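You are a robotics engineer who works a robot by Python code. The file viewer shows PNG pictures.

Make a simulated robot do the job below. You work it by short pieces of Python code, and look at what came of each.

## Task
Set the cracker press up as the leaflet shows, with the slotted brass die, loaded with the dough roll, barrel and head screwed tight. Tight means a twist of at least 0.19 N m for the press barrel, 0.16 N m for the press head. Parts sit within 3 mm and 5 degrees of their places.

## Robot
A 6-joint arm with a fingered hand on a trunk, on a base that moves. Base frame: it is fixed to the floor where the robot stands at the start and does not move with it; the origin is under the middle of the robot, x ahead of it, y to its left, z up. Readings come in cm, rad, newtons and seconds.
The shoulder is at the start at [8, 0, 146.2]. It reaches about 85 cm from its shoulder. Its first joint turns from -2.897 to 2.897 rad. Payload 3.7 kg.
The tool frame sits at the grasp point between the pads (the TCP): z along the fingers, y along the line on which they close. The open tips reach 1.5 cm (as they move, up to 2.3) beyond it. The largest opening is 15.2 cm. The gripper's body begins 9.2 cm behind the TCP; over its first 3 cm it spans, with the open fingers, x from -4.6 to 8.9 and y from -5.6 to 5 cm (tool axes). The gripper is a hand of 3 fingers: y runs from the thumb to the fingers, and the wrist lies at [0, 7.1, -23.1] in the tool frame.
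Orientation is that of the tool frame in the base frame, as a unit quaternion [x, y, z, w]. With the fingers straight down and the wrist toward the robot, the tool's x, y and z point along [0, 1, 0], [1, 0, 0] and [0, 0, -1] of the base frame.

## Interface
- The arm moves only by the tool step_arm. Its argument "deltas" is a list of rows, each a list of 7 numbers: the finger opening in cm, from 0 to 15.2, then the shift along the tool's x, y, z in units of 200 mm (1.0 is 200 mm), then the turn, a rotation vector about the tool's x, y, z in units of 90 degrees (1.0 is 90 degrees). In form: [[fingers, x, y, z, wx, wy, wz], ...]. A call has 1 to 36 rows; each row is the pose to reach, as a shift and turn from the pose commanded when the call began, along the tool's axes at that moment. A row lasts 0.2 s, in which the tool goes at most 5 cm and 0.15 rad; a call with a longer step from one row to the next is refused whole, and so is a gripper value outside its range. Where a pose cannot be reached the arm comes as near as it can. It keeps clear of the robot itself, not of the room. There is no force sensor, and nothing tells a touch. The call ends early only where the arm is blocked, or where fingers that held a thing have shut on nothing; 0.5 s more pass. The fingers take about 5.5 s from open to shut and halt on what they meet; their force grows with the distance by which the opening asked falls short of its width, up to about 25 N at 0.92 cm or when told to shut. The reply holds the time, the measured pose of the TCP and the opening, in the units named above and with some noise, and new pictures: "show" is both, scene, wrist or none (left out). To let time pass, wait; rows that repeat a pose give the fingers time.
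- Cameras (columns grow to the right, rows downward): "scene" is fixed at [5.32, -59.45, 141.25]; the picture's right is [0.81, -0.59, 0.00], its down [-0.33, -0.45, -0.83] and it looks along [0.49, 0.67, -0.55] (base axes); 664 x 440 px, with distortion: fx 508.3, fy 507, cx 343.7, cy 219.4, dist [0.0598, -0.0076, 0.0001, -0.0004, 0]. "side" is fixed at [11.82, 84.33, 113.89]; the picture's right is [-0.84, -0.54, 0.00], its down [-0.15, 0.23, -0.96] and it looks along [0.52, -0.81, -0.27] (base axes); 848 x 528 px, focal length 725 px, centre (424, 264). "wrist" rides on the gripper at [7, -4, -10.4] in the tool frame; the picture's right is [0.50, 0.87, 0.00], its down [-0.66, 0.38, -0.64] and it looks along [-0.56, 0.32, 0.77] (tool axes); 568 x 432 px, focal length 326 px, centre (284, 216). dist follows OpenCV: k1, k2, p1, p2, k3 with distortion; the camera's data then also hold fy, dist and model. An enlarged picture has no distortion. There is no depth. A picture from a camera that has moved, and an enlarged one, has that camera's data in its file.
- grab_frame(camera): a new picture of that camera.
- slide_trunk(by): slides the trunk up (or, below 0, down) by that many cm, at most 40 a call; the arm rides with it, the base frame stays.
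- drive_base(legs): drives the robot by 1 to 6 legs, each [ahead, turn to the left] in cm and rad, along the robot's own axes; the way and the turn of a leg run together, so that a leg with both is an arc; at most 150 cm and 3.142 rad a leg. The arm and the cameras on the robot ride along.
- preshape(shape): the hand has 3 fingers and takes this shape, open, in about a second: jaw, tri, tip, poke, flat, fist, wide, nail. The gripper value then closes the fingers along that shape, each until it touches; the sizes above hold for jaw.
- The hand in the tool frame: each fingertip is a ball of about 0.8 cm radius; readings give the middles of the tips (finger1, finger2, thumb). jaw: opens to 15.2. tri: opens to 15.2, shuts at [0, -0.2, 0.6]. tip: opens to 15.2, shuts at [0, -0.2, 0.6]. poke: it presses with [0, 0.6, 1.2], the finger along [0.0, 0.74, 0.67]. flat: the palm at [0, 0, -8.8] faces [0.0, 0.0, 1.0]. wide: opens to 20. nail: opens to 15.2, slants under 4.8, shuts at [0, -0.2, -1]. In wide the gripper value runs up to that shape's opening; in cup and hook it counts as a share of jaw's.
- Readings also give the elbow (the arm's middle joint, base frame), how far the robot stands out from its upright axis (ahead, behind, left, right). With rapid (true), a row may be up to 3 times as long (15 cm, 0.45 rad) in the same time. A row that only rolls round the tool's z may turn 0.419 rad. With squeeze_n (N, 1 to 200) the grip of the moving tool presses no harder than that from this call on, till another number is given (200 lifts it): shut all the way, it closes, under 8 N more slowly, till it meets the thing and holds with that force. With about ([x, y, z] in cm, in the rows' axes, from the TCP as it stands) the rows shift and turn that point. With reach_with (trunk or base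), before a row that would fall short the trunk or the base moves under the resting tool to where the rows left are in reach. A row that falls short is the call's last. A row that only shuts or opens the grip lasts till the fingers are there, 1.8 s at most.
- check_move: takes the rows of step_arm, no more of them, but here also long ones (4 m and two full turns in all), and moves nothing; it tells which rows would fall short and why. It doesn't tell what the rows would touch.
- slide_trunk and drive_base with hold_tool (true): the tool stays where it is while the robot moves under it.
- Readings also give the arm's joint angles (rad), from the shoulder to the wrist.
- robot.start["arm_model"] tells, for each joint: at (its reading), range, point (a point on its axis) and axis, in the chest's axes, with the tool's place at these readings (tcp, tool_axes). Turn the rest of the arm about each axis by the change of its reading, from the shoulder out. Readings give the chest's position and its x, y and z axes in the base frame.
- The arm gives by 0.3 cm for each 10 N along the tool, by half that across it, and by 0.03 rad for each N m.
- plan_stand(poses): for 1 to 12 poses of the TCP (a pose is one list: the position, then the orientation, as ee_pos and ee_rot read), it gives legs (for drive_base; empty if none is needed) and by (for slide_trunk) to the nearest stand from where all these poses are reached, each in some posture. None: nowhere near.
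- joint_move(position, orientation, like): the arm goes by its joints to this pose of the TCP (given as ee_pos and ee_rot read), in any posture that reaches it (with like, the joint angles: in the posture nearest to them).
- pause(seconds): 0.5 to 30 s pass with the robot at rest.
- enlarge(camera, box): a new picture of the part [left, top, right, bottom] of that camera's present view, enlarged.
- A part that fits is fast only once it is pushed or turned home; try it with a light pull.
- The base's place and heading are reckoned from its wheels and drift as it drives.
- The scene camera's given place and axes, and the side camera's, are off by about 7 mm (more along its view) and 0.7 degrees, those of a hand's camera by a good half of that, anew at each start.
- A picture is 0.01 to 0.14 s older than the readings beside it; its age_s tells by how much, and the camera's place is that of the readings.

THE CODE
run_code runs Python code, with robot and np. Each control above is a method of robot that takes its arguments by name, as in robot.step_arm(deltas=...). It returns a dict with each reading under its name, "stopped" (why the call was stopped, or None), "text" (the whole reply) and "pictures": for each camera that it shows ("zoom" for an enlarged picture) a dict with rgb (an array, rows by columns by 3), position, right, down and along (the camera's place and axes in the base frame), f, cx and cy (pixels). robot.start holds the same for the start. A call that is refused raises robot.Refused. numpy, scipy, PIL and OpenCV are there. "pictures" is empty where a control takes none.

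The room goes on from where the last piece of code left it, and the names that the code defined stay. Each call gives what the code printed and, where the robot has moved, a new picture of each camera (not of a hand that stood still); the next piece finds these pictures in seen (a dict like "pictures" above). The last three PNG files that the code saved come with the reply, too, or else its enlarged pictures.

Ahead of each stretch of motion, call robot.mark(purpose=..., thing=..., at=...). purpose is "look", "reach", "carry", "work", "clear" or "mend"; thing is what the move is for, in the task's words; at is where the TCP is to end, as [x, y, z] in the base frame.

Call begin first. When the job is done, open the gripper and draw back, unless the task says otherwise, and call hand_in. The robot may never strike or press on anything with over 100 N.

Request:
begin()

```text
The code runs in /workdir/runs/start0.
time: 0.0
ee_pos: [38.02, 46.45, 111.45]
ee_rot: [0.707, 0.707, 0.0, 0.0]
grip_width: 15.17
shape: jaw
fingertips: [[7.34, 4.18, 0.57], [-7.26, 4.22, 0.61], [0.0, -8.49, 0.6]]
joint angles: [-0.897, 1.204, 0.0, 0.398, 0.588, -2.011, 1.04]
elbow: [28.79, 26.1, 137.49]
trunk travel left (down, up): [-82.3, 1.7]
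robot x, y, heading: [0.14, 0.09, -0.002]
stands out: [51.2, 26.8, 56.0, 30.4]
chest position: [-0.07, -0.01, 146.22]
chest axes: [[1.0, 0.0, 0.0], [0.0, 1.0, -0.0002], [0.0, 0.0002, 1.0]]
at 0 s; pictures: scene, wrist, side
```

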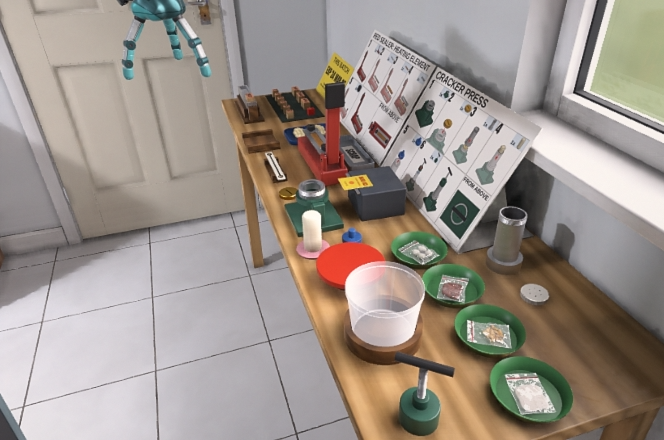

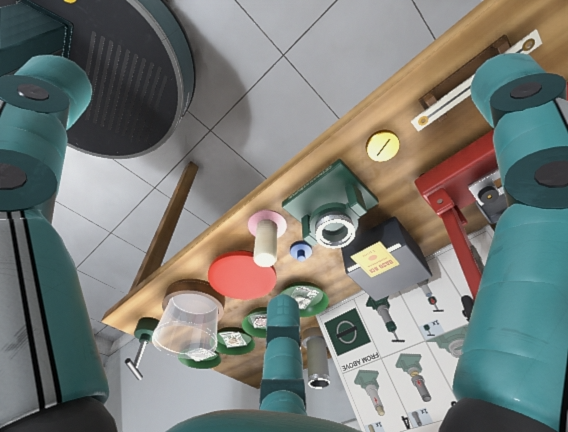

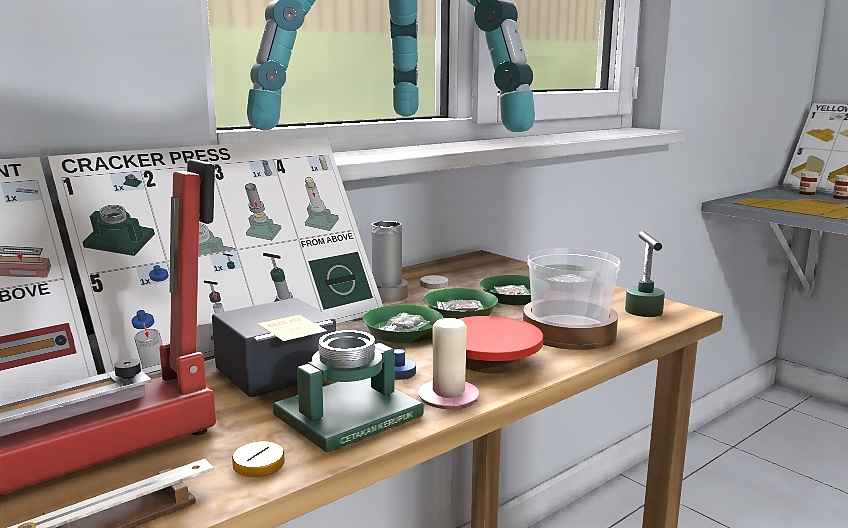

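```python
from PIL import Image
print(robot.start.keys())
print(robot.start['arm_model'])
r=robot.enlarge(camera='scene',box=[380,55,550,260])
Image.fromarray(r['pictures']['zoom']['rgb']).save('a.png')
print({k:v for k,v in r['pictures']['zoom'].items() if k!='rgb'}, r['pictures']['zoom']['rgb'].shape)
r=robot.enlarge(camera='side',box=[40,130,390,370])
Image.fromarray(r['pictures']['zoom']['rgb']).save('b.png')
r=robot.enlarge(camera='wrist',box=[310,220,500,432])
Image.fromarray(r['pictures']['zoom']['rgb']).save('c.png')
```

```text
dict_keys(['stopped', 'text', 'time', 'ee_pos', 'ee_rot', 'grip_width', 'shape', 'fingertips', 'joint angles', 'elbow', 'trunk travel left (down, up)', 'robot x, y, heading', 'stands out', 'chest position', 'chest axes', 'pictures', 'arm_model'])
{'at': [-0.89658, 1.20428, 0.0, 0.39811, 0.58818, -2.0101, 1.04074], 'range': [[-2.86234, 2.86234], [-1.15192, 2.16421], [0.0, 0.0], [0.03491, 2.56563], [-2.86234, 2.86234], [-2.00713, 0.95993], [-3.00197, 3.00197]], 'point': [[8.0, -0.03, 9.83], [8.0, -0.03, 0.01], [13.96, 7.44, -3.66], [28.67, 25.85, -8.94], [33.97, 32.48, -12.18], [45.07, 46.37, -11.62], [40.57, 46.37, -16.98]], 'axis': [[0.0, 0.0002, -1.0], [0.7812, -0.6242, -0.0001], [0.0, 0.0, 0.0], [0.7812, -0.6242, -0.0001], [0.6239, 0.7809, 0.0318], [0.6609, -0.5055, -0.5546], [-0.6428, 0.0001, -0.7661]], 'slides': [False, False, False, False, False, False, False], 'tcp': [38.0, 46.38, -34.67], 'tool_axes': [[0.0, 1.0, 0.0002], [1.0, 0.0, 0.0], [0.0, 0.0002, -1.0]]}
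{'position': array([  5.32, -59.45, 141.25]), 'right': array([ 0.8071, -0.5905,  0.    ]), 'down': array([-0.3266, -0.4465, -0.833 ]), 'along': array([ 0.4919,  0.6723, -0.5532]), 'f': 1095.0, 'cx': 72.8, 'cy': 352.8, 'age_s': 0.049} (441, 664, 3)
at 0 s; pictures: a.png, b.png, c.png
```

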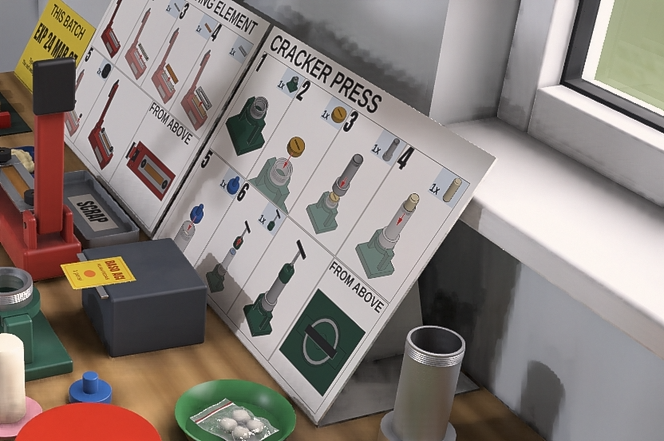

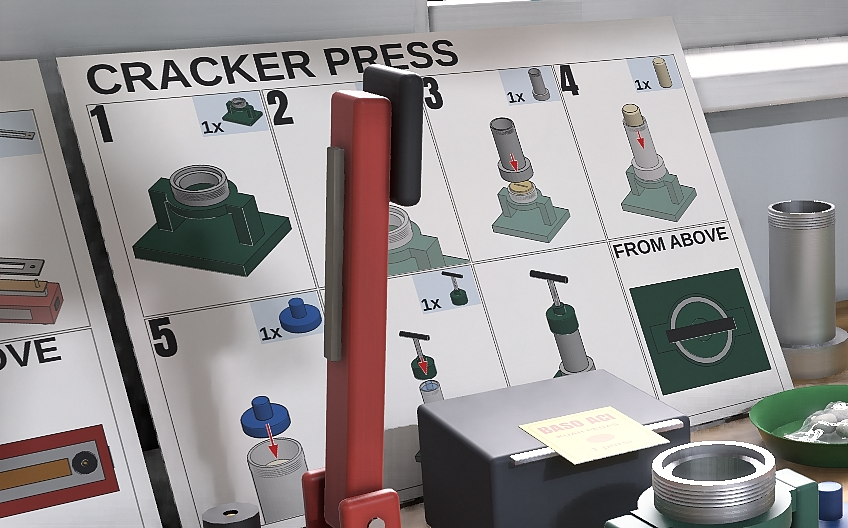

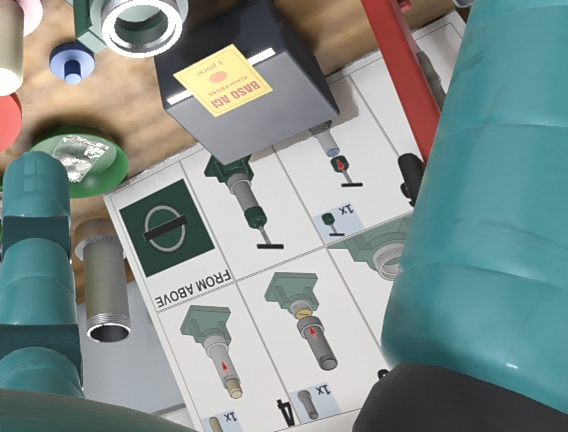

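```python
def zoom(cam,box,name):
    r=robot.enlarge(camera=cam,box=box)
    p=r['pictures']['zoom']
    Image.fromarray(p['rgb']).save(name)
    return p
z1=zoom('scene',[405,85,515,180],'a.png')
z2=zoom('scene',[385,135,500,250],'b.png')
z3=zoom('side',[190,150,370,310],'c.png')
```

```text
at 0 s; pictures: a.png, b.png, c.png
```

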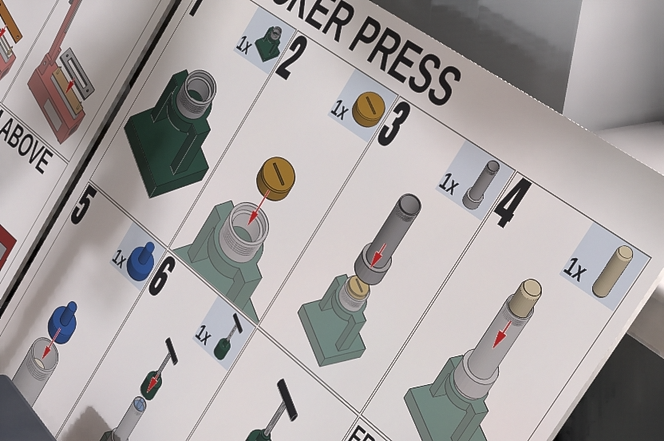

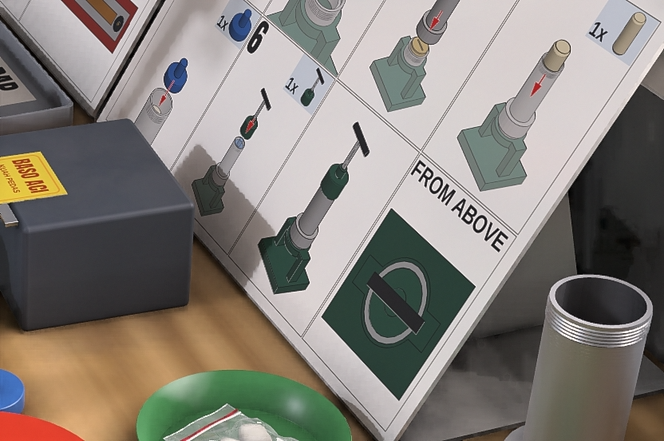

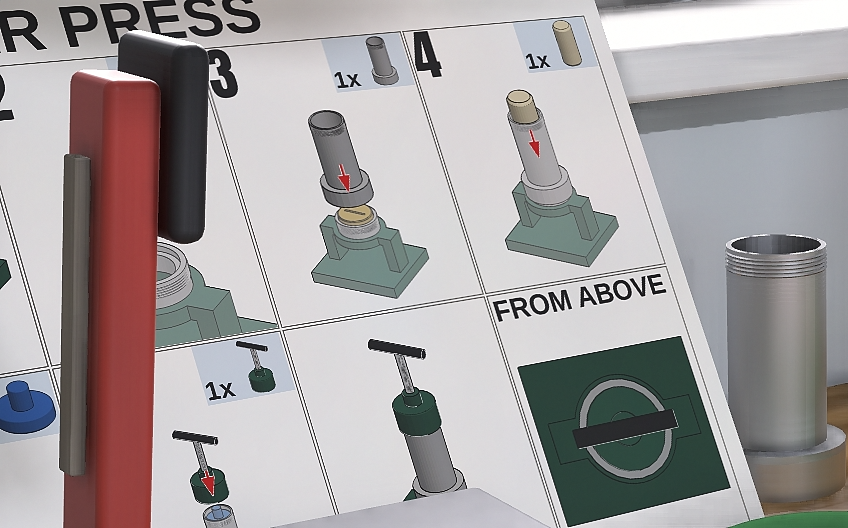

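```python
s1=zoom('side',[265,310,495,455],'a.png')
s2=zoom('side',[340,205,490,310],'b.png')
s3=zoom('side',[570,220,730,325],'c.png')
```

```text
at 0 s; pictures: a.png, b.png, c.png
```

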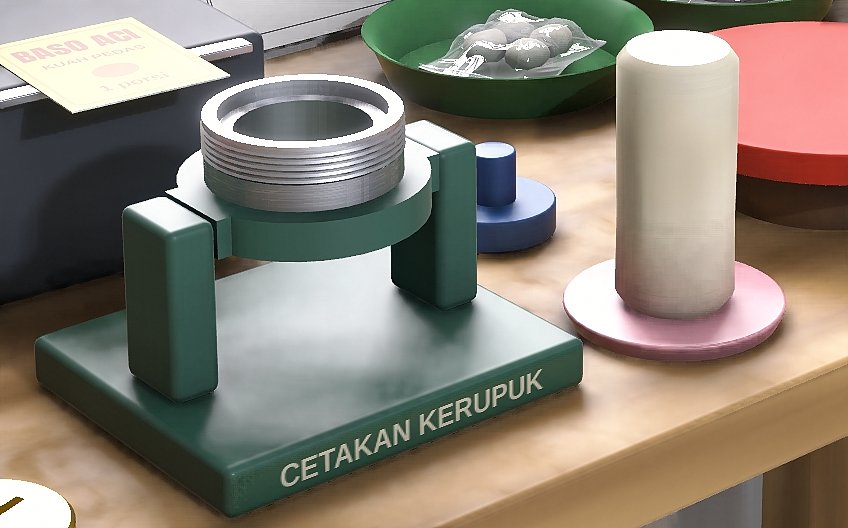

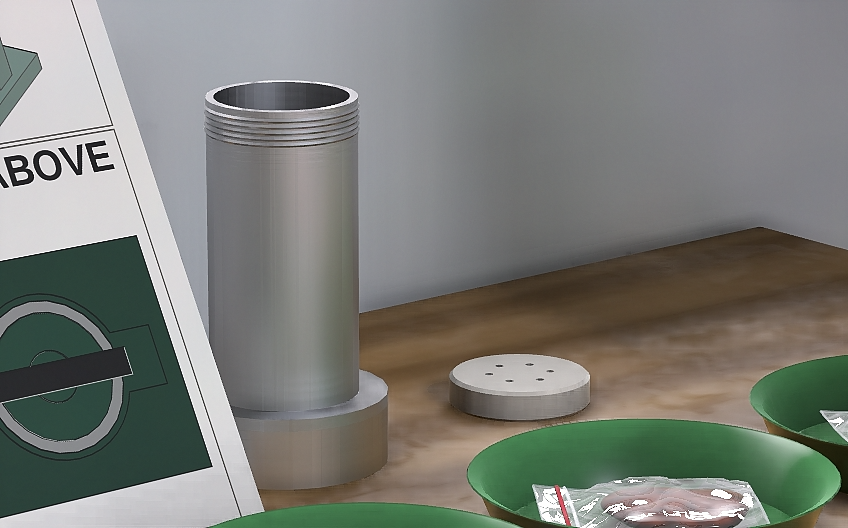

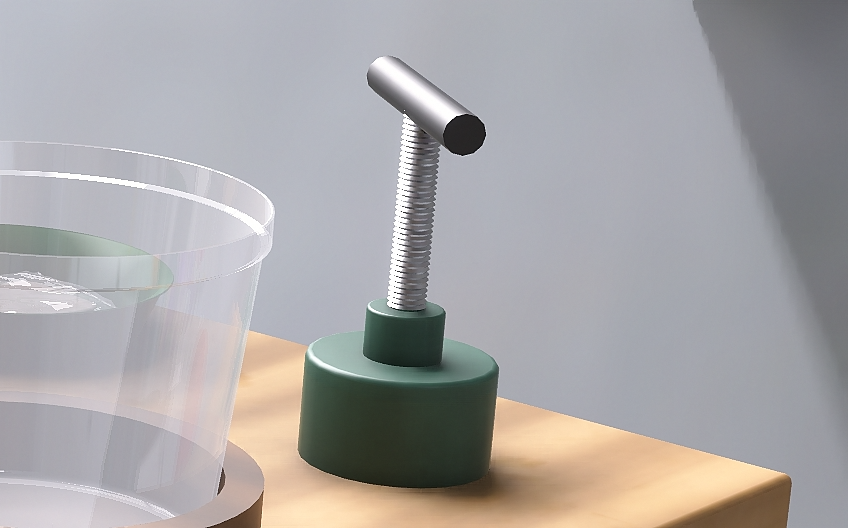

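```python
c1=zoom('scene',[260,170,390,265],'a.png')
c2=zoom('scene',[450,195,590,310],'b.png')
c3=zoom('scene',[360,340,500,440],'c.png')
```

```text
at 0 s; pictures: a.png, b.png, c.png
```

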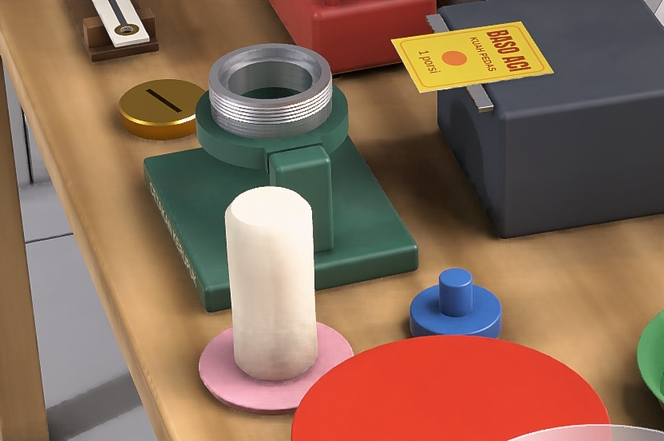

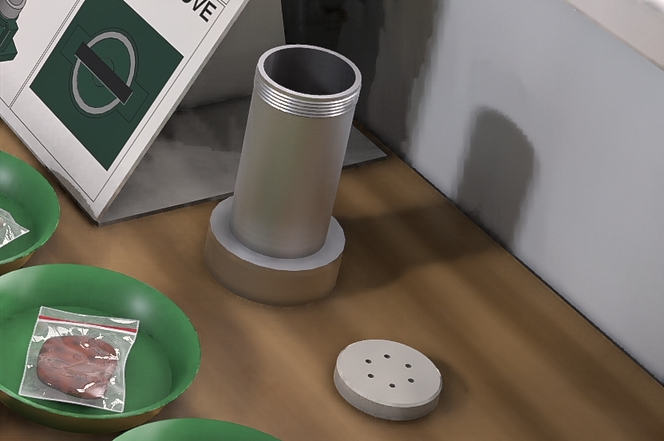

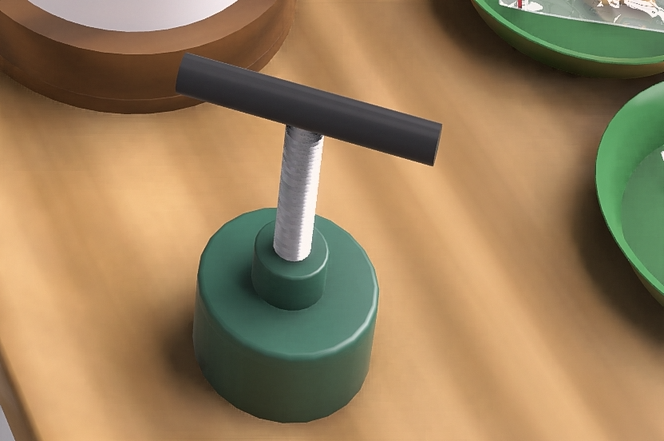

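```python
s4=zoom('side',[200,415,320,495],'a.png')
w1=zoom('wrist',[270,115,420,265],'b.png')
w2=zoom('wrist',[225,185,365,285],'c.png')
for p in (s1,s2,s3,s4,c1,c2,c3,w1,w2):
    print({k:v for k,v in p.items() if k!='rgb'})
```

```text
{'position': array([ 11.82,  84.33, 113.89]), 'right': array([-0.8394, -0.5436,  0.    ]), 'down': array([-0.1475,  0.2277, -0.9625]), 'along': array([ 0.5232, -0.8079, -0.2713]), 'f': 2641.2, 'cx': 584.2, 'cy': -167.5, 'age_s': 0.03}
{'position': array([ 11.82,  84.33, 113.89]), 'right': array([-0.8394, -0.5436,  0.    ]), 'down': array([-0.1475,  0.2277, -0.9625]), 'along': array([ 0.5232, -0.8079, -0.2713]), 'f': 3647.4, 'cx': 469.3, 'cy': 296.7, 'age_s': 0.03}
{'position': array([ 11.82,  84.33, 113.89]), 'right': array([-0.8394, -0.5436,  0.    ]), 'down': array([-0.1475,  0.2277, -0.9625]), 'along': array([ 0.5232, -0.8079, -0.2713]), 'f': 3647.4, 'cx': -712.5, 'cy': 221.3, 'age_s': 0.03}
{'position': array([ 11.82,  84.33, 113.89]), 'right': array([-0.8394, -0.5436,  0.    ]), 'down': array([-0.1475,  0.2277, -0.9625]), 'along': array([ 0.5232, -0.8079, -0.2713]), 'f': 4787.2, 'cx': 1506.4, 'cy': -996.6, 'age_s': 0.03}
{'position': array([  5.32, -59.45, 141.25]), 'right': array([ 0.8071, -0.5905,  0.    ]), 'down': array([-0.3266, -0.4465, -0.833 ]), 'along': array([ 0.4919,  0.6723, -0.5532]), 'f': 2352.7, 'cx': 418.3, 'cy': 228.9, 'age_s': 0.049}
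{'position': array([  5.32, -59.45, 141.25]), 'right': array([ 0.8071, -0.5905,  0.    ]), 'down': array([-0.3266, -0.4465, -0.833 ]), 'along': array([ 0.4919,  0.6723, -0.5532]), 'f': 1950.7, 'cx': -337.8, 'cy': 93.4, 'age_s': 0.049}
{'position': array([  5.32, -59.45, 141.25]), 'right': array([ 0.8071, -0.5905,  0.    ]), 'down': array([-0.3266, -0.4465, -0.833 ]), 'along': array([ 0.4919,  0.6723, -0.5532]), 'f': 2264.3, 'cx': -49.3, 'cy': -534.2, 'age_s': 0.049}
{'position': array([ 33.9 ,  53.39, 121.94]), 'right': array([ 8.658e-01,  5.004e-01, -7.000e-04]), 'down': array([ 0.3836, -0.6628,  0.6431]), 'along': array([ 0.3213, -0.5571, -0.7658]), 'f': 939.7, 'cx': 108.3, 'cy': 290.9, 'age_s': 0.042}
{'position': array([ 33.9 ,  53.39, 121.94]), 'right': array([ 8.658e-01,  5.004e-01, -7.000e-04]), 'down': array([ 0.3836, -0.6628,  0.6431]), 'along': array([ 0.3213, -0.5571, -0.7658]), 'f': 1323.8, 'cx': 239.4, 'cy': 138.9, 'age_s': 0.042}
at 0 s; pictures: a.png, b.png, c.png
```

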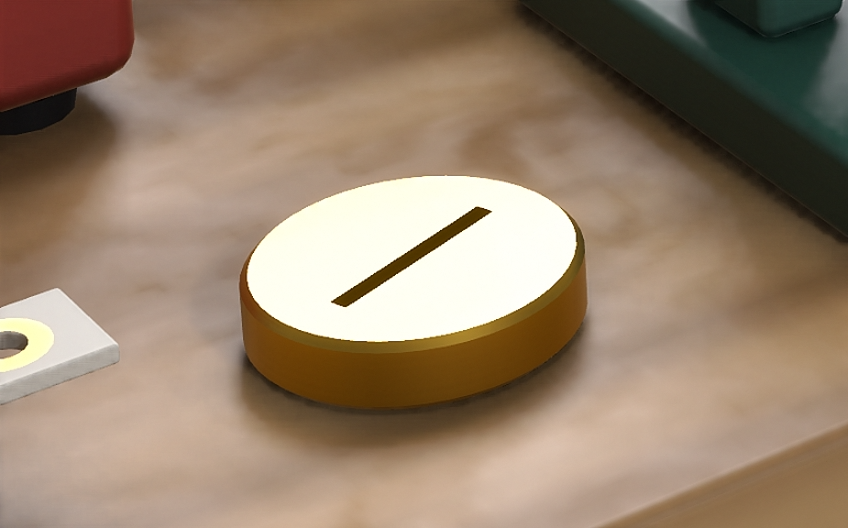

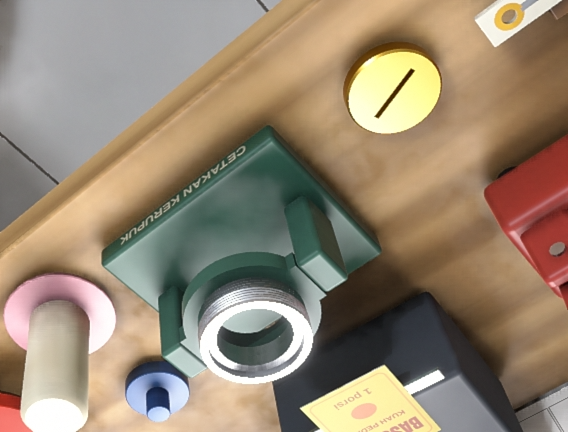

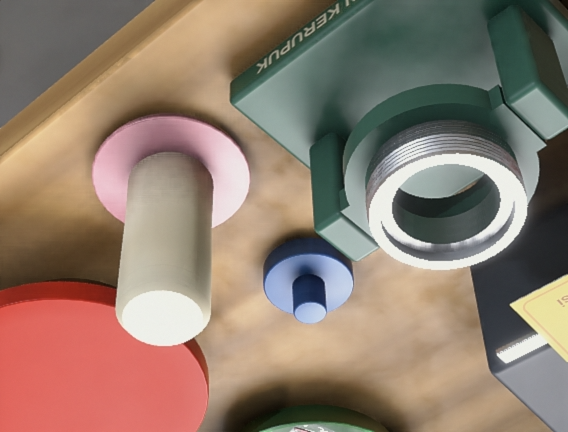

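```python
s5=zoom('side',[230,0,550,150],'a.png')
c4=zoom('scene',[105,0,235,90],'b.png')
w3=zoom('wrist',[100,290,220,395],'c.png')
for p in (s5,c4,w3):
    print({k:v for k,v in p.items() if k!='rgb'})
for k,p in robot.start['pictures'].items():
    print(k,{k:v for k,v in p.items() if k!='rgb'})
```

```text
{'position': array([ 11.82,  84.33, 113.89]), 'right': array([-0.8394, -0.5436,  0.    ]), 'down': array([-0.1475,  0.2277, -0.9625]), 'along': array([ 0.5232, -0.8079, -0.2713]), 'f': 1922.1, 'cx': 514.1, 'cy': 699.6, 'age_s': 0.03}
{'position': array([  5.32, -59.45, 141.25]), 'right': array([ 0.8071, -0.5905,  0.    ]), 'down': array([-0.3266, -0.4465, -0.833 ]), 'along': array([ 0.4919,  0.6723, -0.5532]), 'f': 2503.4, 'cx': 1174.2, 'cy': 1069.0, 'age_s': 0.049}
{'position': array([ 33.9 ,  53.39, 121.94]), 'right': array([ 8.658e-01,  5.004e-01, -7.000e-04]), 'down': array([ 0.3836, -0.6628,  0.6431]), 'along': array([ 0.3213, -0.5571, -0.7658]), 'f': 1342.4, 'cx': 794.2, 'cy': -304.5, 'age_s': 0.042}
scene {'position': array([  5.32, -59.45, 141.25]), 'right': array([ 0.8071, -0.5905,  0.    ]), 'down': array([-0.3266, -0.4465, -0.833 ]), 'along': array([ 0.4919,  0.6723, -0.5532]), 'f': 508.3, 'cx': 343.7, 'cy': 219.4, 'fy': 507.0, 'dist': array([ 0.0598, -0.0076,  0.0001, -0.0004,  0.    ]), 'model': 'radial', 'age_s': 0.049}
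wrist {'position': array([ 33.9 ,  53.39, 121.94]), 'right': array([ 8.658e-01,  5.004e-01, -7.000e-04]), 'down': array([ 0.3836, -0.6628,  0.6431]), 'along': array([ 0.3213, -0.5571, -0.7658]), 'f': 326.3, 'cx': 284.0, 'cy': 216.0, 'age_s': 0.042}
side {'position': array([ 11.82,  84.33, 113.89]), 'right': array([-0.8394, -0.5436,  0.    ]), 'down': array([-0.1475,  0.2277, -0.9625]), 'along': array([ 0.5232, -0.8079, -0.2713]), 'f': 725.3, 'cx': 424.0, 'cy': 264.0, 'age_s': 0.03}
at 0 s; pictures: a.png, b.png, c.png
```

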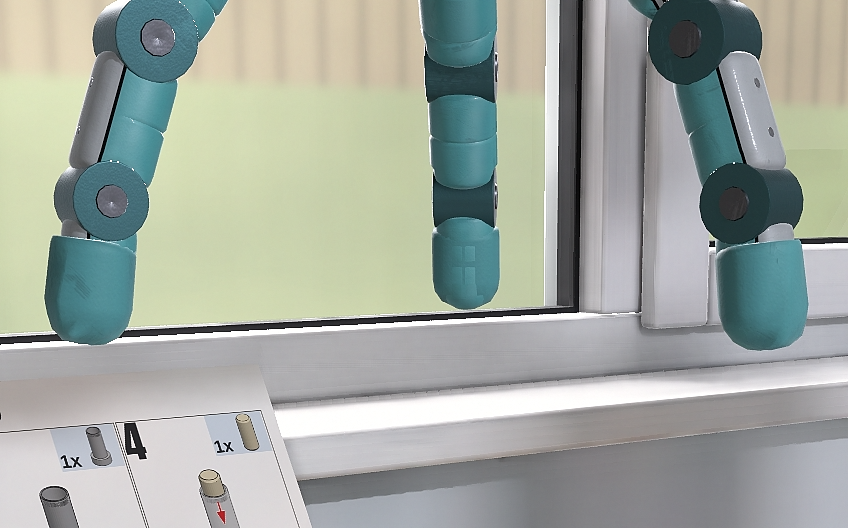

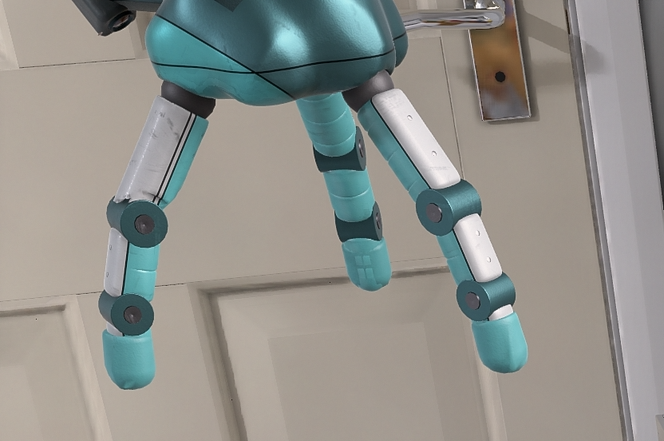

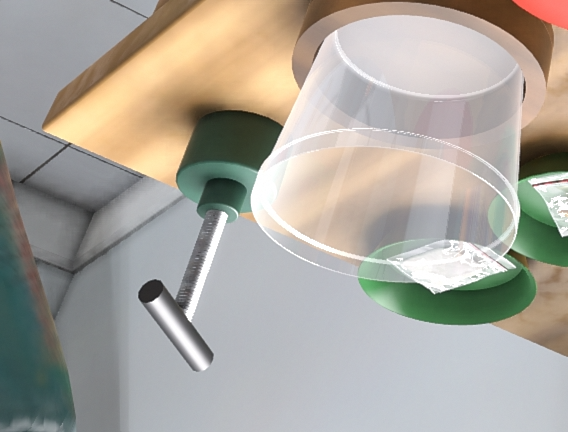

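```python
from scipy.spatial.transform import Rotation as Rot
from scipy.optimize import least_squares
import cv2
def ray(p,u,v):
    d=p['along']+p['right']*(u-p['cx'])/p['f']+p['down']*(v-p['cy'])/p.get('fy',p['f'])
    return np.array(p['position'],float), d/np.linalg.norm(d)
def proj(p,X):
    d=np.array(X,float)-p['position']
    return np.stack([p['cx']+p['f']*(d@p['right'])/(d@p['along']), p['cy']+p.get('fy',p['f'])*(d@p['down'])/(d@p['along'])],-1)
def tri(obs):
    A=np.zeros((3,3));b=np.zeros(3)
    rs=[ray(*o) for o in obs]
    for o,d in rs:
        M=np.eye(3)-np.outer(d,d);A+=M;b+=M@o
    X=np.linalg.solve(A,b)
    return X,[float(np.linalg.norm(np.cross(X-o,d)).round(2)) for o,d in rs]
def onz(p,u,v,z):
    o,d=ray(p,u,v);return o+d*(z-o[2])/d[2]
np.set_printoptions(precision=3,suppress=True)
pts={
'die_slotA':[(s4,483,209),(w1,377.5,117),(c1,178,111)],
'die_slotB':[(s4,339,304),(w1,413,69.5),(c1,149,90)],
'neck':[(s1,303,107),(w1,256,342),(c1,271,71),(w2,447,211)],
'doughtop':[(s1,677,47),(c1,269,206),(w2,164,318)],
'pistontop':[(s1,495,149),(c1,455.5,276),(w2,310,313)],
'barreltop':[(s2,282,96),(c2,309,72)],
'Tend1':[(s3,464,134),(c3,181,74),(w3,150,291)],
'standcorner1':[(s1,227,487),(c1,145,158),(w1,269,133)],
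'standcorner2':[(s1,582,341),(c1,205,291),(w1,103,263),(w2,231,100)],
'die2':[(s2,520,373),(c2,388,371)],
'label1':[(s1,72,113),(c1,391,39),(w1,385,365)],
'label2':[(s1,229,75),(c1,417,93),(w1,301,406),(w2,510,305)],
}
for k,o in pts.items(): print(k,*tri(o))
for X in ([42.2,53.79,110.88],[42.24, 39.19, 110.84],[29.53, 46.45, 110.85]):
    print(proj(s5,X),proj(c4,X),proj(robot.start['pictures']['wrist'],X))
```

```text
die_slotA [60.258 37.905 75.723] [0.62, 0.37, 0.37]
die_slotB [60.166 40.998 75.616] [0.66, 0.48, 0.37]
neck [59.083 26.401 83.805] [0.6, 0.2, 0.26, 0.21]
doughtop [52.204 15.77  84.078] [0.47, 0.27, 0.24]
pistontop [61.049 13.526 77.863] [0.35, 0.25, 0.14]
barreltop [ 81.238 -11.588  87.328] [0.17, 0.17]
Tend1 [ 39.616 -24.951  86.879] [0.62, 0.23, 0.59]
standcorner1 [55.803 34.215 75.879] [0.5, 0.2, 0.52]
standcorner2 [51.932 21.744 76.128] [0.6, 0.23, 0.22, 0.24]
die2 [ 78.123 -21.486  75.787] [0.09, 0.09]
label1 [67.512 27.74  82.369] [0.43, 0.38, 0.08]
label2 [65.393 22.465 82.401] [0.48, 0.44, 0.09, 0.09]
[100.769 303.061] [337.976 228.131] [505.069  90.609]
[478.107 272.291] [471.149 308.602] [286.1   309.537]
[784.547 307.022] [ 97.055 320.703] [68.096 90.647]
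at 0 s; pictures: none, as the robot has not moved
```

```python
SZ={'side':(848,528),'scene':(664,440),'wrist':(568,432)}
cur=robot.start
def campose(cam):
    if cam!='wrist': return robot.start['pictures'][cam]
    return robot.grab_frame(camera='wrist')['pictures']['wrist']
def projraw(p,X):
    d=np.array(X,float)-p['position']
    x=(d@p['right'])/(d@p['along']);y=(d@p['down'])/(d@p['along'])
    if 'dist' in p:
        k1,k2,p1,p2,k3=p['dist'];r2=x*x+y*y;s=1+k1*r2+k2*r2*r2
        x,y=x*s+2*p1*x*y+p2*(r2+2*x*x),y*s+p1*(r2+2*y*y)+2*p2*x*y
    return np.array([p['cx']+p['f']*x,p['cy']+p.get('fy',p['f'])*y])
def zat(cam,X,k=6,name=None):
    p=campose(cam);u,v=projraw(p,X);W,H=SZ[cam]
    w,h=W/k,H/k
    l=min(max(u-w/2,0),W-w);t=min(max(v-h/2,0),H-h)
    r=robot.enlarge(camera=cam,box=[int(round(l)),int(round(t)),int(round(l+w)),int(round(t+h))])
    q=r['pictures']['zoom'];q['cam']=cam
    if name: Image.fromarray(q['rgb']).save(name)
    return q
for p in (s1,s2,s3,s4,s5): p['cam']='side'
for p in (c1,c2,c3,c4): p['cam']='scene'
for p in (w1,w2,w3): p['cam']='wrist'
N0=[59.08,26.4,82.8]
ns=zat('side',N0,6,'a.png');nc=zat('scene',N0,8,'b.png');nw=zat('wrist',N0,6,'c.png')
```

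```text
at 0 s; pictures: a.png, b.png, c.png
```

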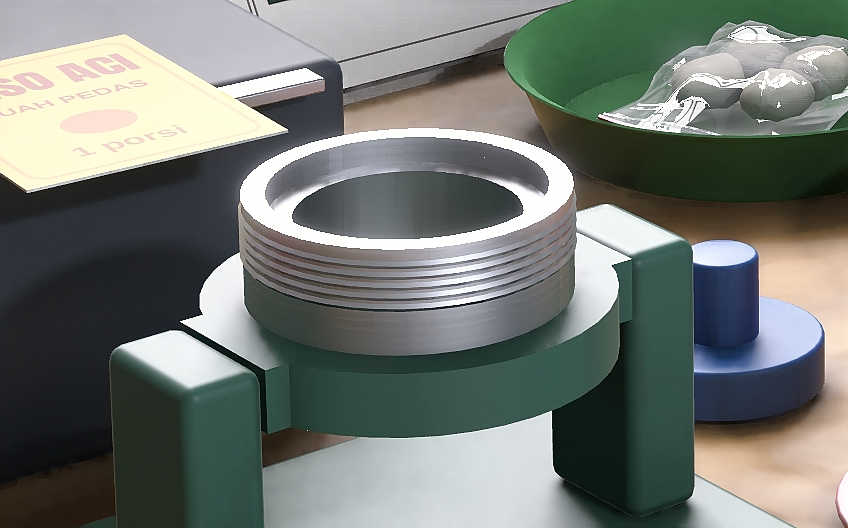

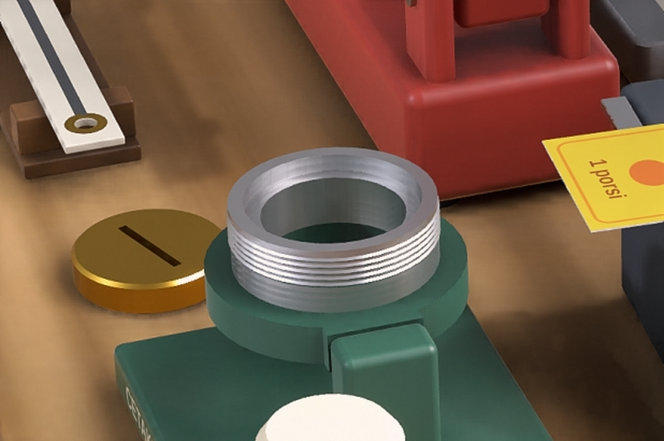

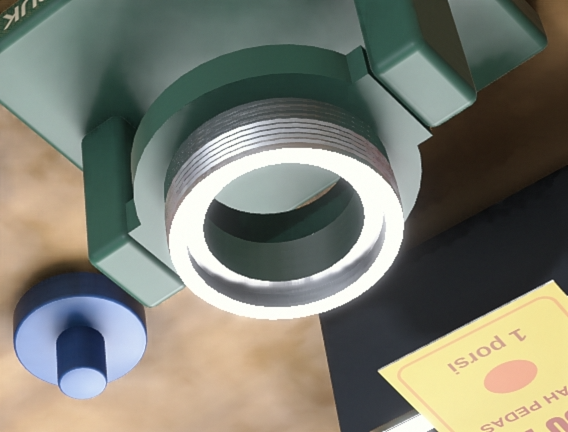

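```python
P={}   # parameters
PRI={} # priors
OBS=[]
def par(n,v,sig=None):
    P[n]=np.atleast_1d(np.array(v,float))
    if sig is not None: PRI[n]=(P[n].copy(),np.array(sig,float))
for c in ('scene','side'): par(c,np.zeros(6),[.008]*3+[.5,.5,1.0])
par('wrist',np.zeros(6),[.005]*3+[.3,.3,.5])
def corr(p,Q=None):
    Q=Q or P
    o=Q[p['cam']]
    R=np.stack([p['right'],p['down'],p['along']],1)
    R2=R@Rot.from_rotvec(o[:3]).as_matrix()
    return dict(position=np.array(p['position'])+R@o[3:],right=R2[:,0],down=R2[:,1],along=R2[:,2],f=p['f'],cx=p['cx'],cy=p['cy'],fy=p.get('fy',p['f']),cam=p['cam'],rgb=p['rgb'])
def ob_pt(p,uv,fn,sig=1.5,tag=''):
    uv=np.array(uv,float)
    OBS.append((tag,lambda Q:(proj(corr(p,Q),fn(Q))-uv)/sig))
def circ_res(q,uvs,c):
    x,y,z,r=c
    d=q['along']+np.outer((uvs[:,0]-q['cx'])/q['f'],q['right'])+np.outer((uvs[:,1]-q['cy'])/q['fy'],q['down'])
    X=q['position']+d*((z-q['position'][2])/d[:,2])[:,None]
    a=np.arctan2(X[:,1]-y,X[:,0]-x)
    f=lambda a:proj(q,np.stack([x+r*np.cos(a),y+r*np.sin(a),z+0*a],1))
    p0=f(a);t=f(a+1e-3)-p0;t/=np.linalg.norm(t,axis=1)[:,None]
    e=uvs-p0
    return e[:,0]*t[:,1]-e[:,1]*t[:,0]
def ob_circ(p,uvs,fn,sig=1.5,tag=''):
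    uvs=np.array(uvs,float)
    OBS.append((tag,lambda Q:circ_res(corr(p,Q),uvs,fn(Q))/sig))
def solve(show=True):
    names=list(P);x0=np.concatenate([P[n] for n in names])
    def un(x):
        Q={};i=0
        for n in names: Q[n]=x[i:i+len(P[n])];i+=len(P[n])
        return Q
    def res(x):
        Q=un(x)
        return np.concatenate([np.ravel(f(Q)) for t,f in OBS]+[(Q[n]-m)/s for n,(m,s) in PRI.items()])
    s=least_squares(res,x0,loss='soft_l1',f_scale=2.0,x_scale='jac',max_nfev=40)
    P.update(un(s.x))
    C=np.linalg.pinv(s.jac.T@s.jac);SD=un(np.sqrt(np.diag(C)))
    if show:
        for n in names: print(n,P[n],'+-',SD[n])
        for t,f in OBS:
            r=f(P)
            if np.abs(r).max()>2: print('  res',t,r.round(1))
    return SD
def addpt(n,obs,sig=1.5):
    if n not in P: par(n,tri(obs)[0])
    for p,u,v in obs: ob_pt(p,(u,v),lambda Q,n=n:Q[n],sig,n+':'+p['cam'])
addpt('slotA',[(s4,483,209),(w1,377.5,117),(nc,175,264)])
addpt('slotB',[(s4,339,304),(w1,413,69.5),(nc,124,227)])
addpt('label1',[(ns,27,192),(nc,542,140),(nw,555,280)])
addpt('label2',[(ns,288,130),(nc,590,232),(nw,378,369)])
addpt('label3',[(c1,521,21),(ns,124,35)])
addpt('die2',[(s2,520,373),(c2,388,371)])
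addpt('Tend1',[(s3,464,134),(c3,181,74),(w3,150,291)],2.5)
addpt('stripcorner',[(s4,118,345),(nc,66,149),(w1,475,19)],2)
addpt('stripcorner2',[(s4,58,289),(nc,124,139),(w1,494,47)],2)
par('neck',[59.08,26.4,83.8]);par('neck_r',[2.9,2.45,2.0]);par('neck_h',[0.6,1.9])
ob_circ(ns,[(240,197),(407,128.5),(574,180),(407,249),(300,238),(520,228),(300,147),(520,140)],lambda Q:[*Q['neck'],Q['neck_r'][0]],tag='neck o side')
ob_circ(ns,[(266,195),(407,137.5),(549,181),(407,238)],lambda Q:[*Q['neck'],Q['neck_r'][1]],tag='neck i side')
ob_circ(nc,[(227.5,204),(333,147.5),(439,198),(333,254.5)],lambda Q:[*Q['neck'],Q['neck_r'][0]],tag='neck o scene')
ob_circ(nw,[(169,238),(287,148.5),(403,228),(285,319.5)],lambda Q:[*Q['neck'],Q['neck_r'][0]],tag='neck o wrist')
ob_circ(ns,[(407,171),(292,214),(523,206)],lambda Q:[*Q['neck'][:2],Q['neck'][2]-Q['neck_h'][0],Q['neck_r'][2]],tag='ledge side')
ob_circ(nc,[(333,177.5),(260,216),(406,212)],lambda Q:[*Q['neck'][:2],Q['neck'][2]-Q['neck_h'][0],Q['neck_r'][2]],tag='ledge scene')
ob_circ(nw,[(283,281.5),(203,226),(364,219)],lambda Q:[*Q['neck'][:2],Q['neck'][2]-Q['neck_h'][0],Q['neck_r'][2]],tag='ledge wrist')
ob_circ(ns,[(407,354)],lambda Q:[*Q['neck'][:2],Q['neck'][2]-Q['neck_h'][1],Q['neck_r'][0]],tag='neck base')
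par('zt',[74.6]);par('die',[60.2,39.4,75.7]);par('die_r',[2.3,2.4])
ob_circ(s4,[(247,277),(445,175.5),(577,238),(385,341.5)],lambda Q:[*Q['die'],Q['die_r'][0]],tag='die top')
ob_circ(s4,[(390,408),(243,338),(587,300),(300,394),(520,377)],lambda Q:[*Q['die'][:2],Q['zt'][0]+0.1,Q['die_r'][1]],2,tag='die bot')
OBS.append(('slotmid',lambda Q:((Q['slotA']+Q['slotB'])/2-Q['die'])/0.02))
OBS.append(('slotflat',lambda Q:(Q['slotA'][2:]-Q['slotB'][2:])/0.01))
OBS.append(('labelflat',lambda Q:np.array([Q['label1'][2]-Q['label2'][2],Q['label1'][2]-Q['label3'][2],Q['die2'][2]-Q['die'][2]])/0.02))
addpt('dough',[(s1,677,47),(c1,269,206),(w2,164,318)],2)
addpt('piston',[(ns,724,253),(c1,455.5,276),(nw,82.5,383)])
addpt('barrel',[(s2,282,96),(c2,309.5,72)])
for X,a,b in (([42.2,53.79,110.88],(90,307),(368,271)),([42.24,39.19,110.84],(466,281),(504,352)),([29.53,46.45,110.85],(762,312),(130,368))):
    ob_pt(s5,a,lambda Q,X=X:np.array(X),5,'tip side');ob_pt(c4,b,lambda Q,X=X:np.array(X),3,'tip scene')
SD=solve()
```

```text
scene [ 0.004 -0.011  0.006 -0.166 -1.06  -0.014] +- [0.003 0.003 0.003 0.389 0.383 0.621]
side [ 0.009  0.    -0.004  0.413  0.416 -0.642] +- [0.001 0.004 0.003 0.185 0.109 0.306]
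wrist [ 0.004 -0.001  0.005  0.142  0.075  0.143] +- [0.003 0.003 0.003 0.151 0.181 0.157]
slotA [59.108 38.734 77.187] +- [0.183 0.175 0.209]
slotB [58.95  41.809 77.183] +- [0.182 0.171 0.209]
label1 [66.272 28.754 83.674] +- [0.204 0.209 0.176]
label2 [64.281 23.524 83.657] +- [0.197 0.222 0.175]
label3 [69.842 22.144 83.734] +- [0.242 0.259 0.182]
die2 [ 76.882 -20.245  77.178] +- [0.351 0.438 0.211]
Tend1 [ 39.162 -23.534  87.63 ] +- [0.246 0.425 0.172]
stripcorner [59.165 45.621 78.324] +- [0.185 0.169 0.21 ]
stripcorner2 [61.029 45.06  78.32 ] +- [0.194 0.174 0.211]
neck [58.108 27.413 85.046] +- [0.165 0.195 0.16 ]
neck_r [3.001 2.538 2.081] +- [0.02  0.023 0.019]
neck_h [0.49  1.971] +- [0.028 0.033]
zt [76.086] +- [0.215]
die [59.023 40.267 77.181] +- [0.182 0.172 0.21 ]
die_r [2.38  2.488] +- [0.019 0.025]
dough [51.368 17.067 85.229] +- [0.165 0.238 0.161]
piston [60.03  14.764 79.064] +- [0.201 0.255 0.193]
barrel [ 80.09  -10.501  88.518] +- [0.325 0.394 0.174]
  res label3:scene [ 2.1 31.4]
  res label3:side [-0.2 12.4]
  res labelflat [ 0.8 -3.  -0.1]
at 0 s; pictures: none, as the robot has not moved
```

```python
OBS[:]=[o for o in OBS if not o[0].startswith('label3')]
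del P['label3']
addpt('label3',[(c1,554,72),(ns,124,35)])
SD=solve()
ds=zat('side',[52.2,15.8,79.5],5,'a.png');dc=zat('scene',[56,14.8,79],7,'b.png');bw=zat('wrist',[81.2,-11.6,81],5,'c.png')
```

```text
scene [ 0.005 -0.01   0.005 -0.209 -0.956  0.022] +- [0.003 0.003 0.003 0.391 0.377 0.618]
side [ 0.01  -0.001 -0.001  0.43   0.473 -0.662] +- [0.001 0.004 0.003 0.184 0.107 0.304]
wrist [ 0.004 -0.     0.006  0.166  0.1    0.126] +- [0.003 0.003 0.003 0.151 0.181 0.156]
slotA [59.185 38.766 77.231] +- [0.181 0.173 0.209]
slotB [59.028 41.841 77.227] +- [0.18  0.169 0.209]
label1 [66.36  28.766 83.682] +- [0.202 0.206 0.175]
label2 [64.357 23.539 83.68 ] +- [0.196 0.22  0.174]
die2 [ 76.973 -20.22   77.226] +- [0.35  0.435 0.21 ]
Tend1 [ 39.218 -23.513  87.607] +- [0.245 0.422 0.171]
stripcorner [59.242 45.651 78.368] +- [0.183 0.167 0.209]
stripcorner2 [61.106 45.091 78.369] +- [0.192 0.171 0.21 ]
neck [58.169 27.438 85.083] +- [0.163 0.193 0.159]
neck_r [3.003 2.54  2.081] +- [0.02  0.023 0.019]
neck_h [0.488 1.974] +- [0.028 0.033]
zt [76.129] +- [0.215]
die [59.101 40.3   77.226] +- [0.18  0.17  0.209]
die_r [2.381 2.489] +- [0.019 0.025]
dough [51.429 17.089 85.247] +- [0.163 0.236 0.161]
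piston [60.102 14.794 79.101] +- [0.2   0.253 0.192]
barrel [ 80.146 -10.476  88.596] +- [0.325 0.392 0.172]
label3 [70.933 21.052 83.684] +- [0.237 0.245 0.177]
at 0 s; pictures: a.png, b.png, c.png
```

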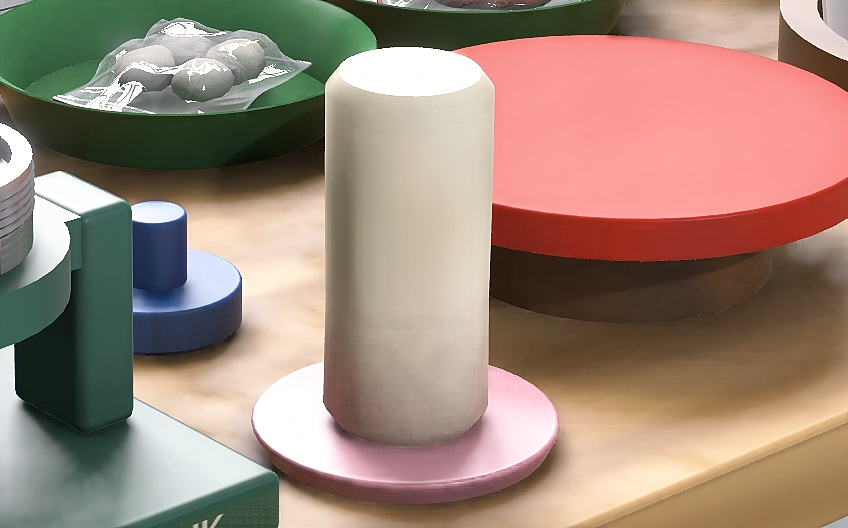

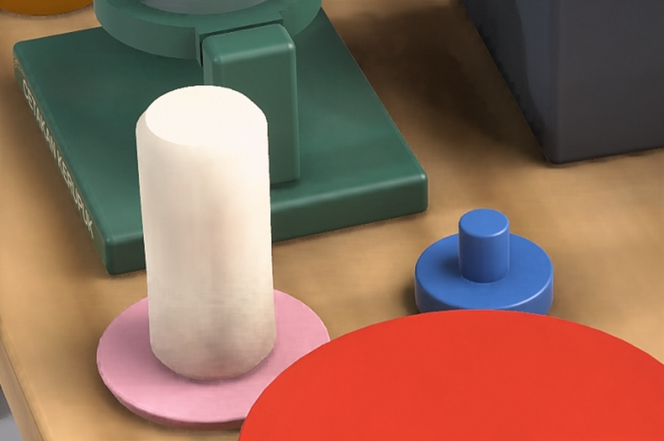

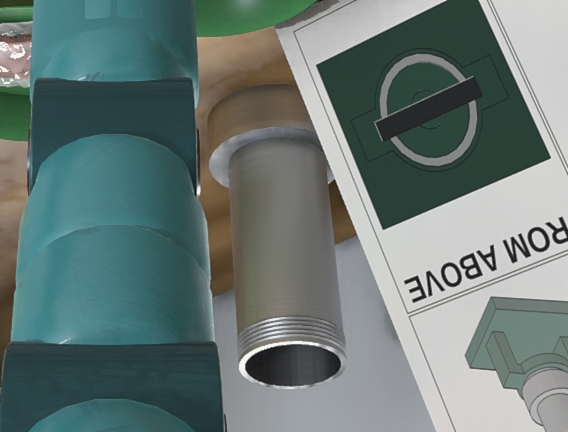

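```python
def ob_sil(p,uvs,fn,sig=1.0,tag=''):
    # silhouette of a vertical cylinder (x,y,r)
    uvs=np.array(uvs,float)
    def f(Q):
        q=corr(p,Q);x,y,r=fn(Q)
        d=q['along']+np.outer((uvs[:,0]-q['cx'])/q['f'],q['right'])+np.outer((uvs[:,1]-q['cy'])/q['fy'],q['down'])
        e=np.array([x,y])-q['position'][:2];n=np.linalg.norm(d[:,:2],axis=1)
        dist=np.abs(d[:,0]*e[1]-d[:,1]*e[0])/n
        depth=np.linalg.norm(e)/n
        return (dist-r)*q['f']/depth/sig
    OBS.append((tag,f))
addpt('barrel',[(bw,292,365)])
addpt('dough',[(ds,410,71)]);addpt('piston',[(dc,484,223),(ds,159,212)])
par('dough_r',[2.0]);par('barrel_r',[2.6,2.3,3.6]);par('barrel_z',[78.5]);par('piston_r',[.75,2.1]);par('piston_z',[77.1])
ob_sil(ds,[(325,110),(324,390),(494,110),(488,390)],lambda Q:[*Q['dough'][:2],Q['dough_r'][0]],tag='dough sil')
ob_sil(dc,[(137,140),(150,330),(268,140),(275,330)],lambda Q:[*Q['dough'][:2],Q['dough_r'][0]],tag='dough sil c')
ob_circ(s2,[(205.5,96),(358,96),(282,80.5),(282,111.5)],lambda Q:[*Q['barrel'],Q['barrel_r'][0]],tag='barrel o')
ob_circ(s2,[(214,96),(350,96)],lambda Q:[*Q['barrel'],Q['barrel_r'][1]],tag='barrel i')
ob_circ(c2,[(263,66),(356,78)],lambda Q:[*Q['barrel'],Q['barrel_r'][1]],tag='barrel i c')
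ob_circ(c2,[(210,222),(345,240),(285,270)],lambda Q:[*Q['barrel'][:2],Q['barrel_z'][0],Q['barrel_r'][2]],tag='collar c')
ob_circ(s2,[(388,391),(285,419)],lambda Q:[*Q['barrel'][:2],Q['barrel_z'][0],Q['barrel_r'][2]],tag='collar s')
ob_circ(s2,[(285,489)],lambda Q:[*Q['barrel'][:2],Q['zt'][0],Q['barrel_r'][2]],tag='collar b s')
ob_circ(c2,[(280,304)],lambda Q:[*Q['barrel'][:2],Q['zt'][0],Q['barrel_r'][2]],tag='collar b c')
ob_sil(dc,[(459,240),(509.5,240)],lambda Q:[*Q['piston'][:2],Q['piston_r'][0]],tag='knob')
ob_sil(dc,[(415,280),(553,280)],lambda Q:[*Q['piston'][:2],Q['piston_r'][1]],tag='pdisc')
ob_circ(ds,[(160,312),(220,302)],lambda Q:[*Q['piston'][:2],Q['piston_z'][0],Q['piston_r'][1]-.03],tag='pdisc top')
par('head',[41.5,-27.5]);par('head_r',[3.1,1.3,.6]);par('head_z',[80,81.5])
ob_sil(s3,[(304,370),(299,445),(498,380),(491,455)],lambda Q:[*Q['head'],Q['head_r'][0]],tag='head s')
ob_sil(c3,[(196,290),(193,335),(378,310),(373,355)],lambda Q:[*Q['head'],Q['head_r'][0]],tag='head c')
ob_sil(s3,[(365,330),(444,335)],lambda Q:[*Q['head'],Q['head_r'][1]],tag='boss')
ob_sil(s3,[(396,200),(435,200)],lambda Q:[*Q['head'],Q['head_r'][2]],tag='spindle')
ob_circ(s3,[(400,487)],lambda Q:[*Q['head'],Q['zt'][0],Q['head_r'][0]-.05],tag='head b s')
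ob_circ(c3,[(290,422)],lambda Q:[*Q['head'],Q['zt'][0],Q['head_r'][0]-.05],tag='head b c')
ob_circ(s3,[(405,383)],lambda Q:[*Q['head'],Q['head_z'][0],Q['head_r'][0]-.1],tag='head t s')
ob_circ(c3,[(295,356),(280,208)],lambda Q:[*Q['head'],Q['head_z'][0],Q['head_r'][0]-.1],tag='head t c')
ob_circ(s3,[(405,320)],lambda Q:[*Q['head'],Q['head_z'][1],Q['head_r'][1]],tag='boss t')
addpt('Tend2',[(s3,385,75),(c3,438,145),(w3,203,362)],2.5)
SD=solve()
S=dict(robot.start['pictures']['side'],cam='side');W0=dict(robot.start['pictures']['wrist'],cam='wrist')
C0=zoom('scene',[0,0,664,440],'a.png');C0['cam']='scene'
zt=P['zt'][0]
print('table edge',onz(corr(S),722,315,zt),onz(corr(S),300,497,zt),onz(corr(S),481,250,zt))
```

```text
scene [ 0.004 -0.011  0.006 -0.2   -1.089 -0.016] +- [0.002 0.003 0.002 0.367 0.297 0.59 ]
side [ 0.01   0.    -0.004  0.418  0.454 -0.668] +- [0.001 0.003 0.001 0.162 0.095 0.29 ]
wrist [ 0.006 -0.001  0.004  0.134  0.176  0.123] +- [0.002 0.003 0.003 0.128 0.142 0.146]
slotA [59.105 38.747 77.187] +- [0.143 0.16  0.196]
slotB [58.946 41.823 77.184] +- [0.143 0.156 0.196]
label1 [66.294 28.75  83.629] +- [0.174 0.197 0.162]
label2 [64.293 23.522 83.629] +- [0.167 0.21  0.162]
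die2 [ 76.885 -20.244  77.182] +- [0.291 0.425 0.197]
Tend1 [ 39.158 -23.51   87.631] +- [0.222 0.413 0.156]
stripcorner [59.166 45.632 78.319] +- [0.149 0.155 0.194]
stripcorner2 [61.03  45.071 78.316] +- [0.158 0.159 0.194]
neck [58.106 27.423 85.049] +- [0.136 0.184 0.152]
neck_r [3.001 2.539 2.081] +- [0.02  0.023 0.019]
neck_h [0.491 1.973] +- [0.028 0.032]
zt [76.089] +- [0.201]
die [59.019 40.281 77.183] +- [0.142 0.157 0.196]
die_r [2.38  2.489] +- [0.019 0.025]
dough [51.334 17.063 85.238] +- [0.127 0.213 0.152]
piston [60.036 14.739 79.053] +- [0.161 0.238 0.183]
barrel [ 80.083 -10.477  88.557] +- [0.277 0.38  0.15 ]
label3 [70.864 21.037 83.63 ] +- [0.204 0.236 0.163]
dough_r [1.933] +- [0.014]
barrel_r [2.502 2.242 3.457] +- [0.037 0.032 0.045]
barrel_z [78.502] +- [0.199]
piston_r [0.794 2.186] +- [0.023 0.025]
piston_z [77.262] +- [0.194]
head [ 41.349 -26.859] +- [0.228 0.421]
head_r [2.939 1.193 0.58 ] +- [0.02  0.023 0.023]
head_z [79.43  80.288] +- [0.187 0.188]
Tend2 [ 43.555 -30.183  87.64 ] +- [0.241 0.445 0.161]
table edge [ 30.446 -31.635  76.089] [51.783 42.334 76.089] [ 82.299 -47.568  76.089]
at 0 s; pictures: a.png
```

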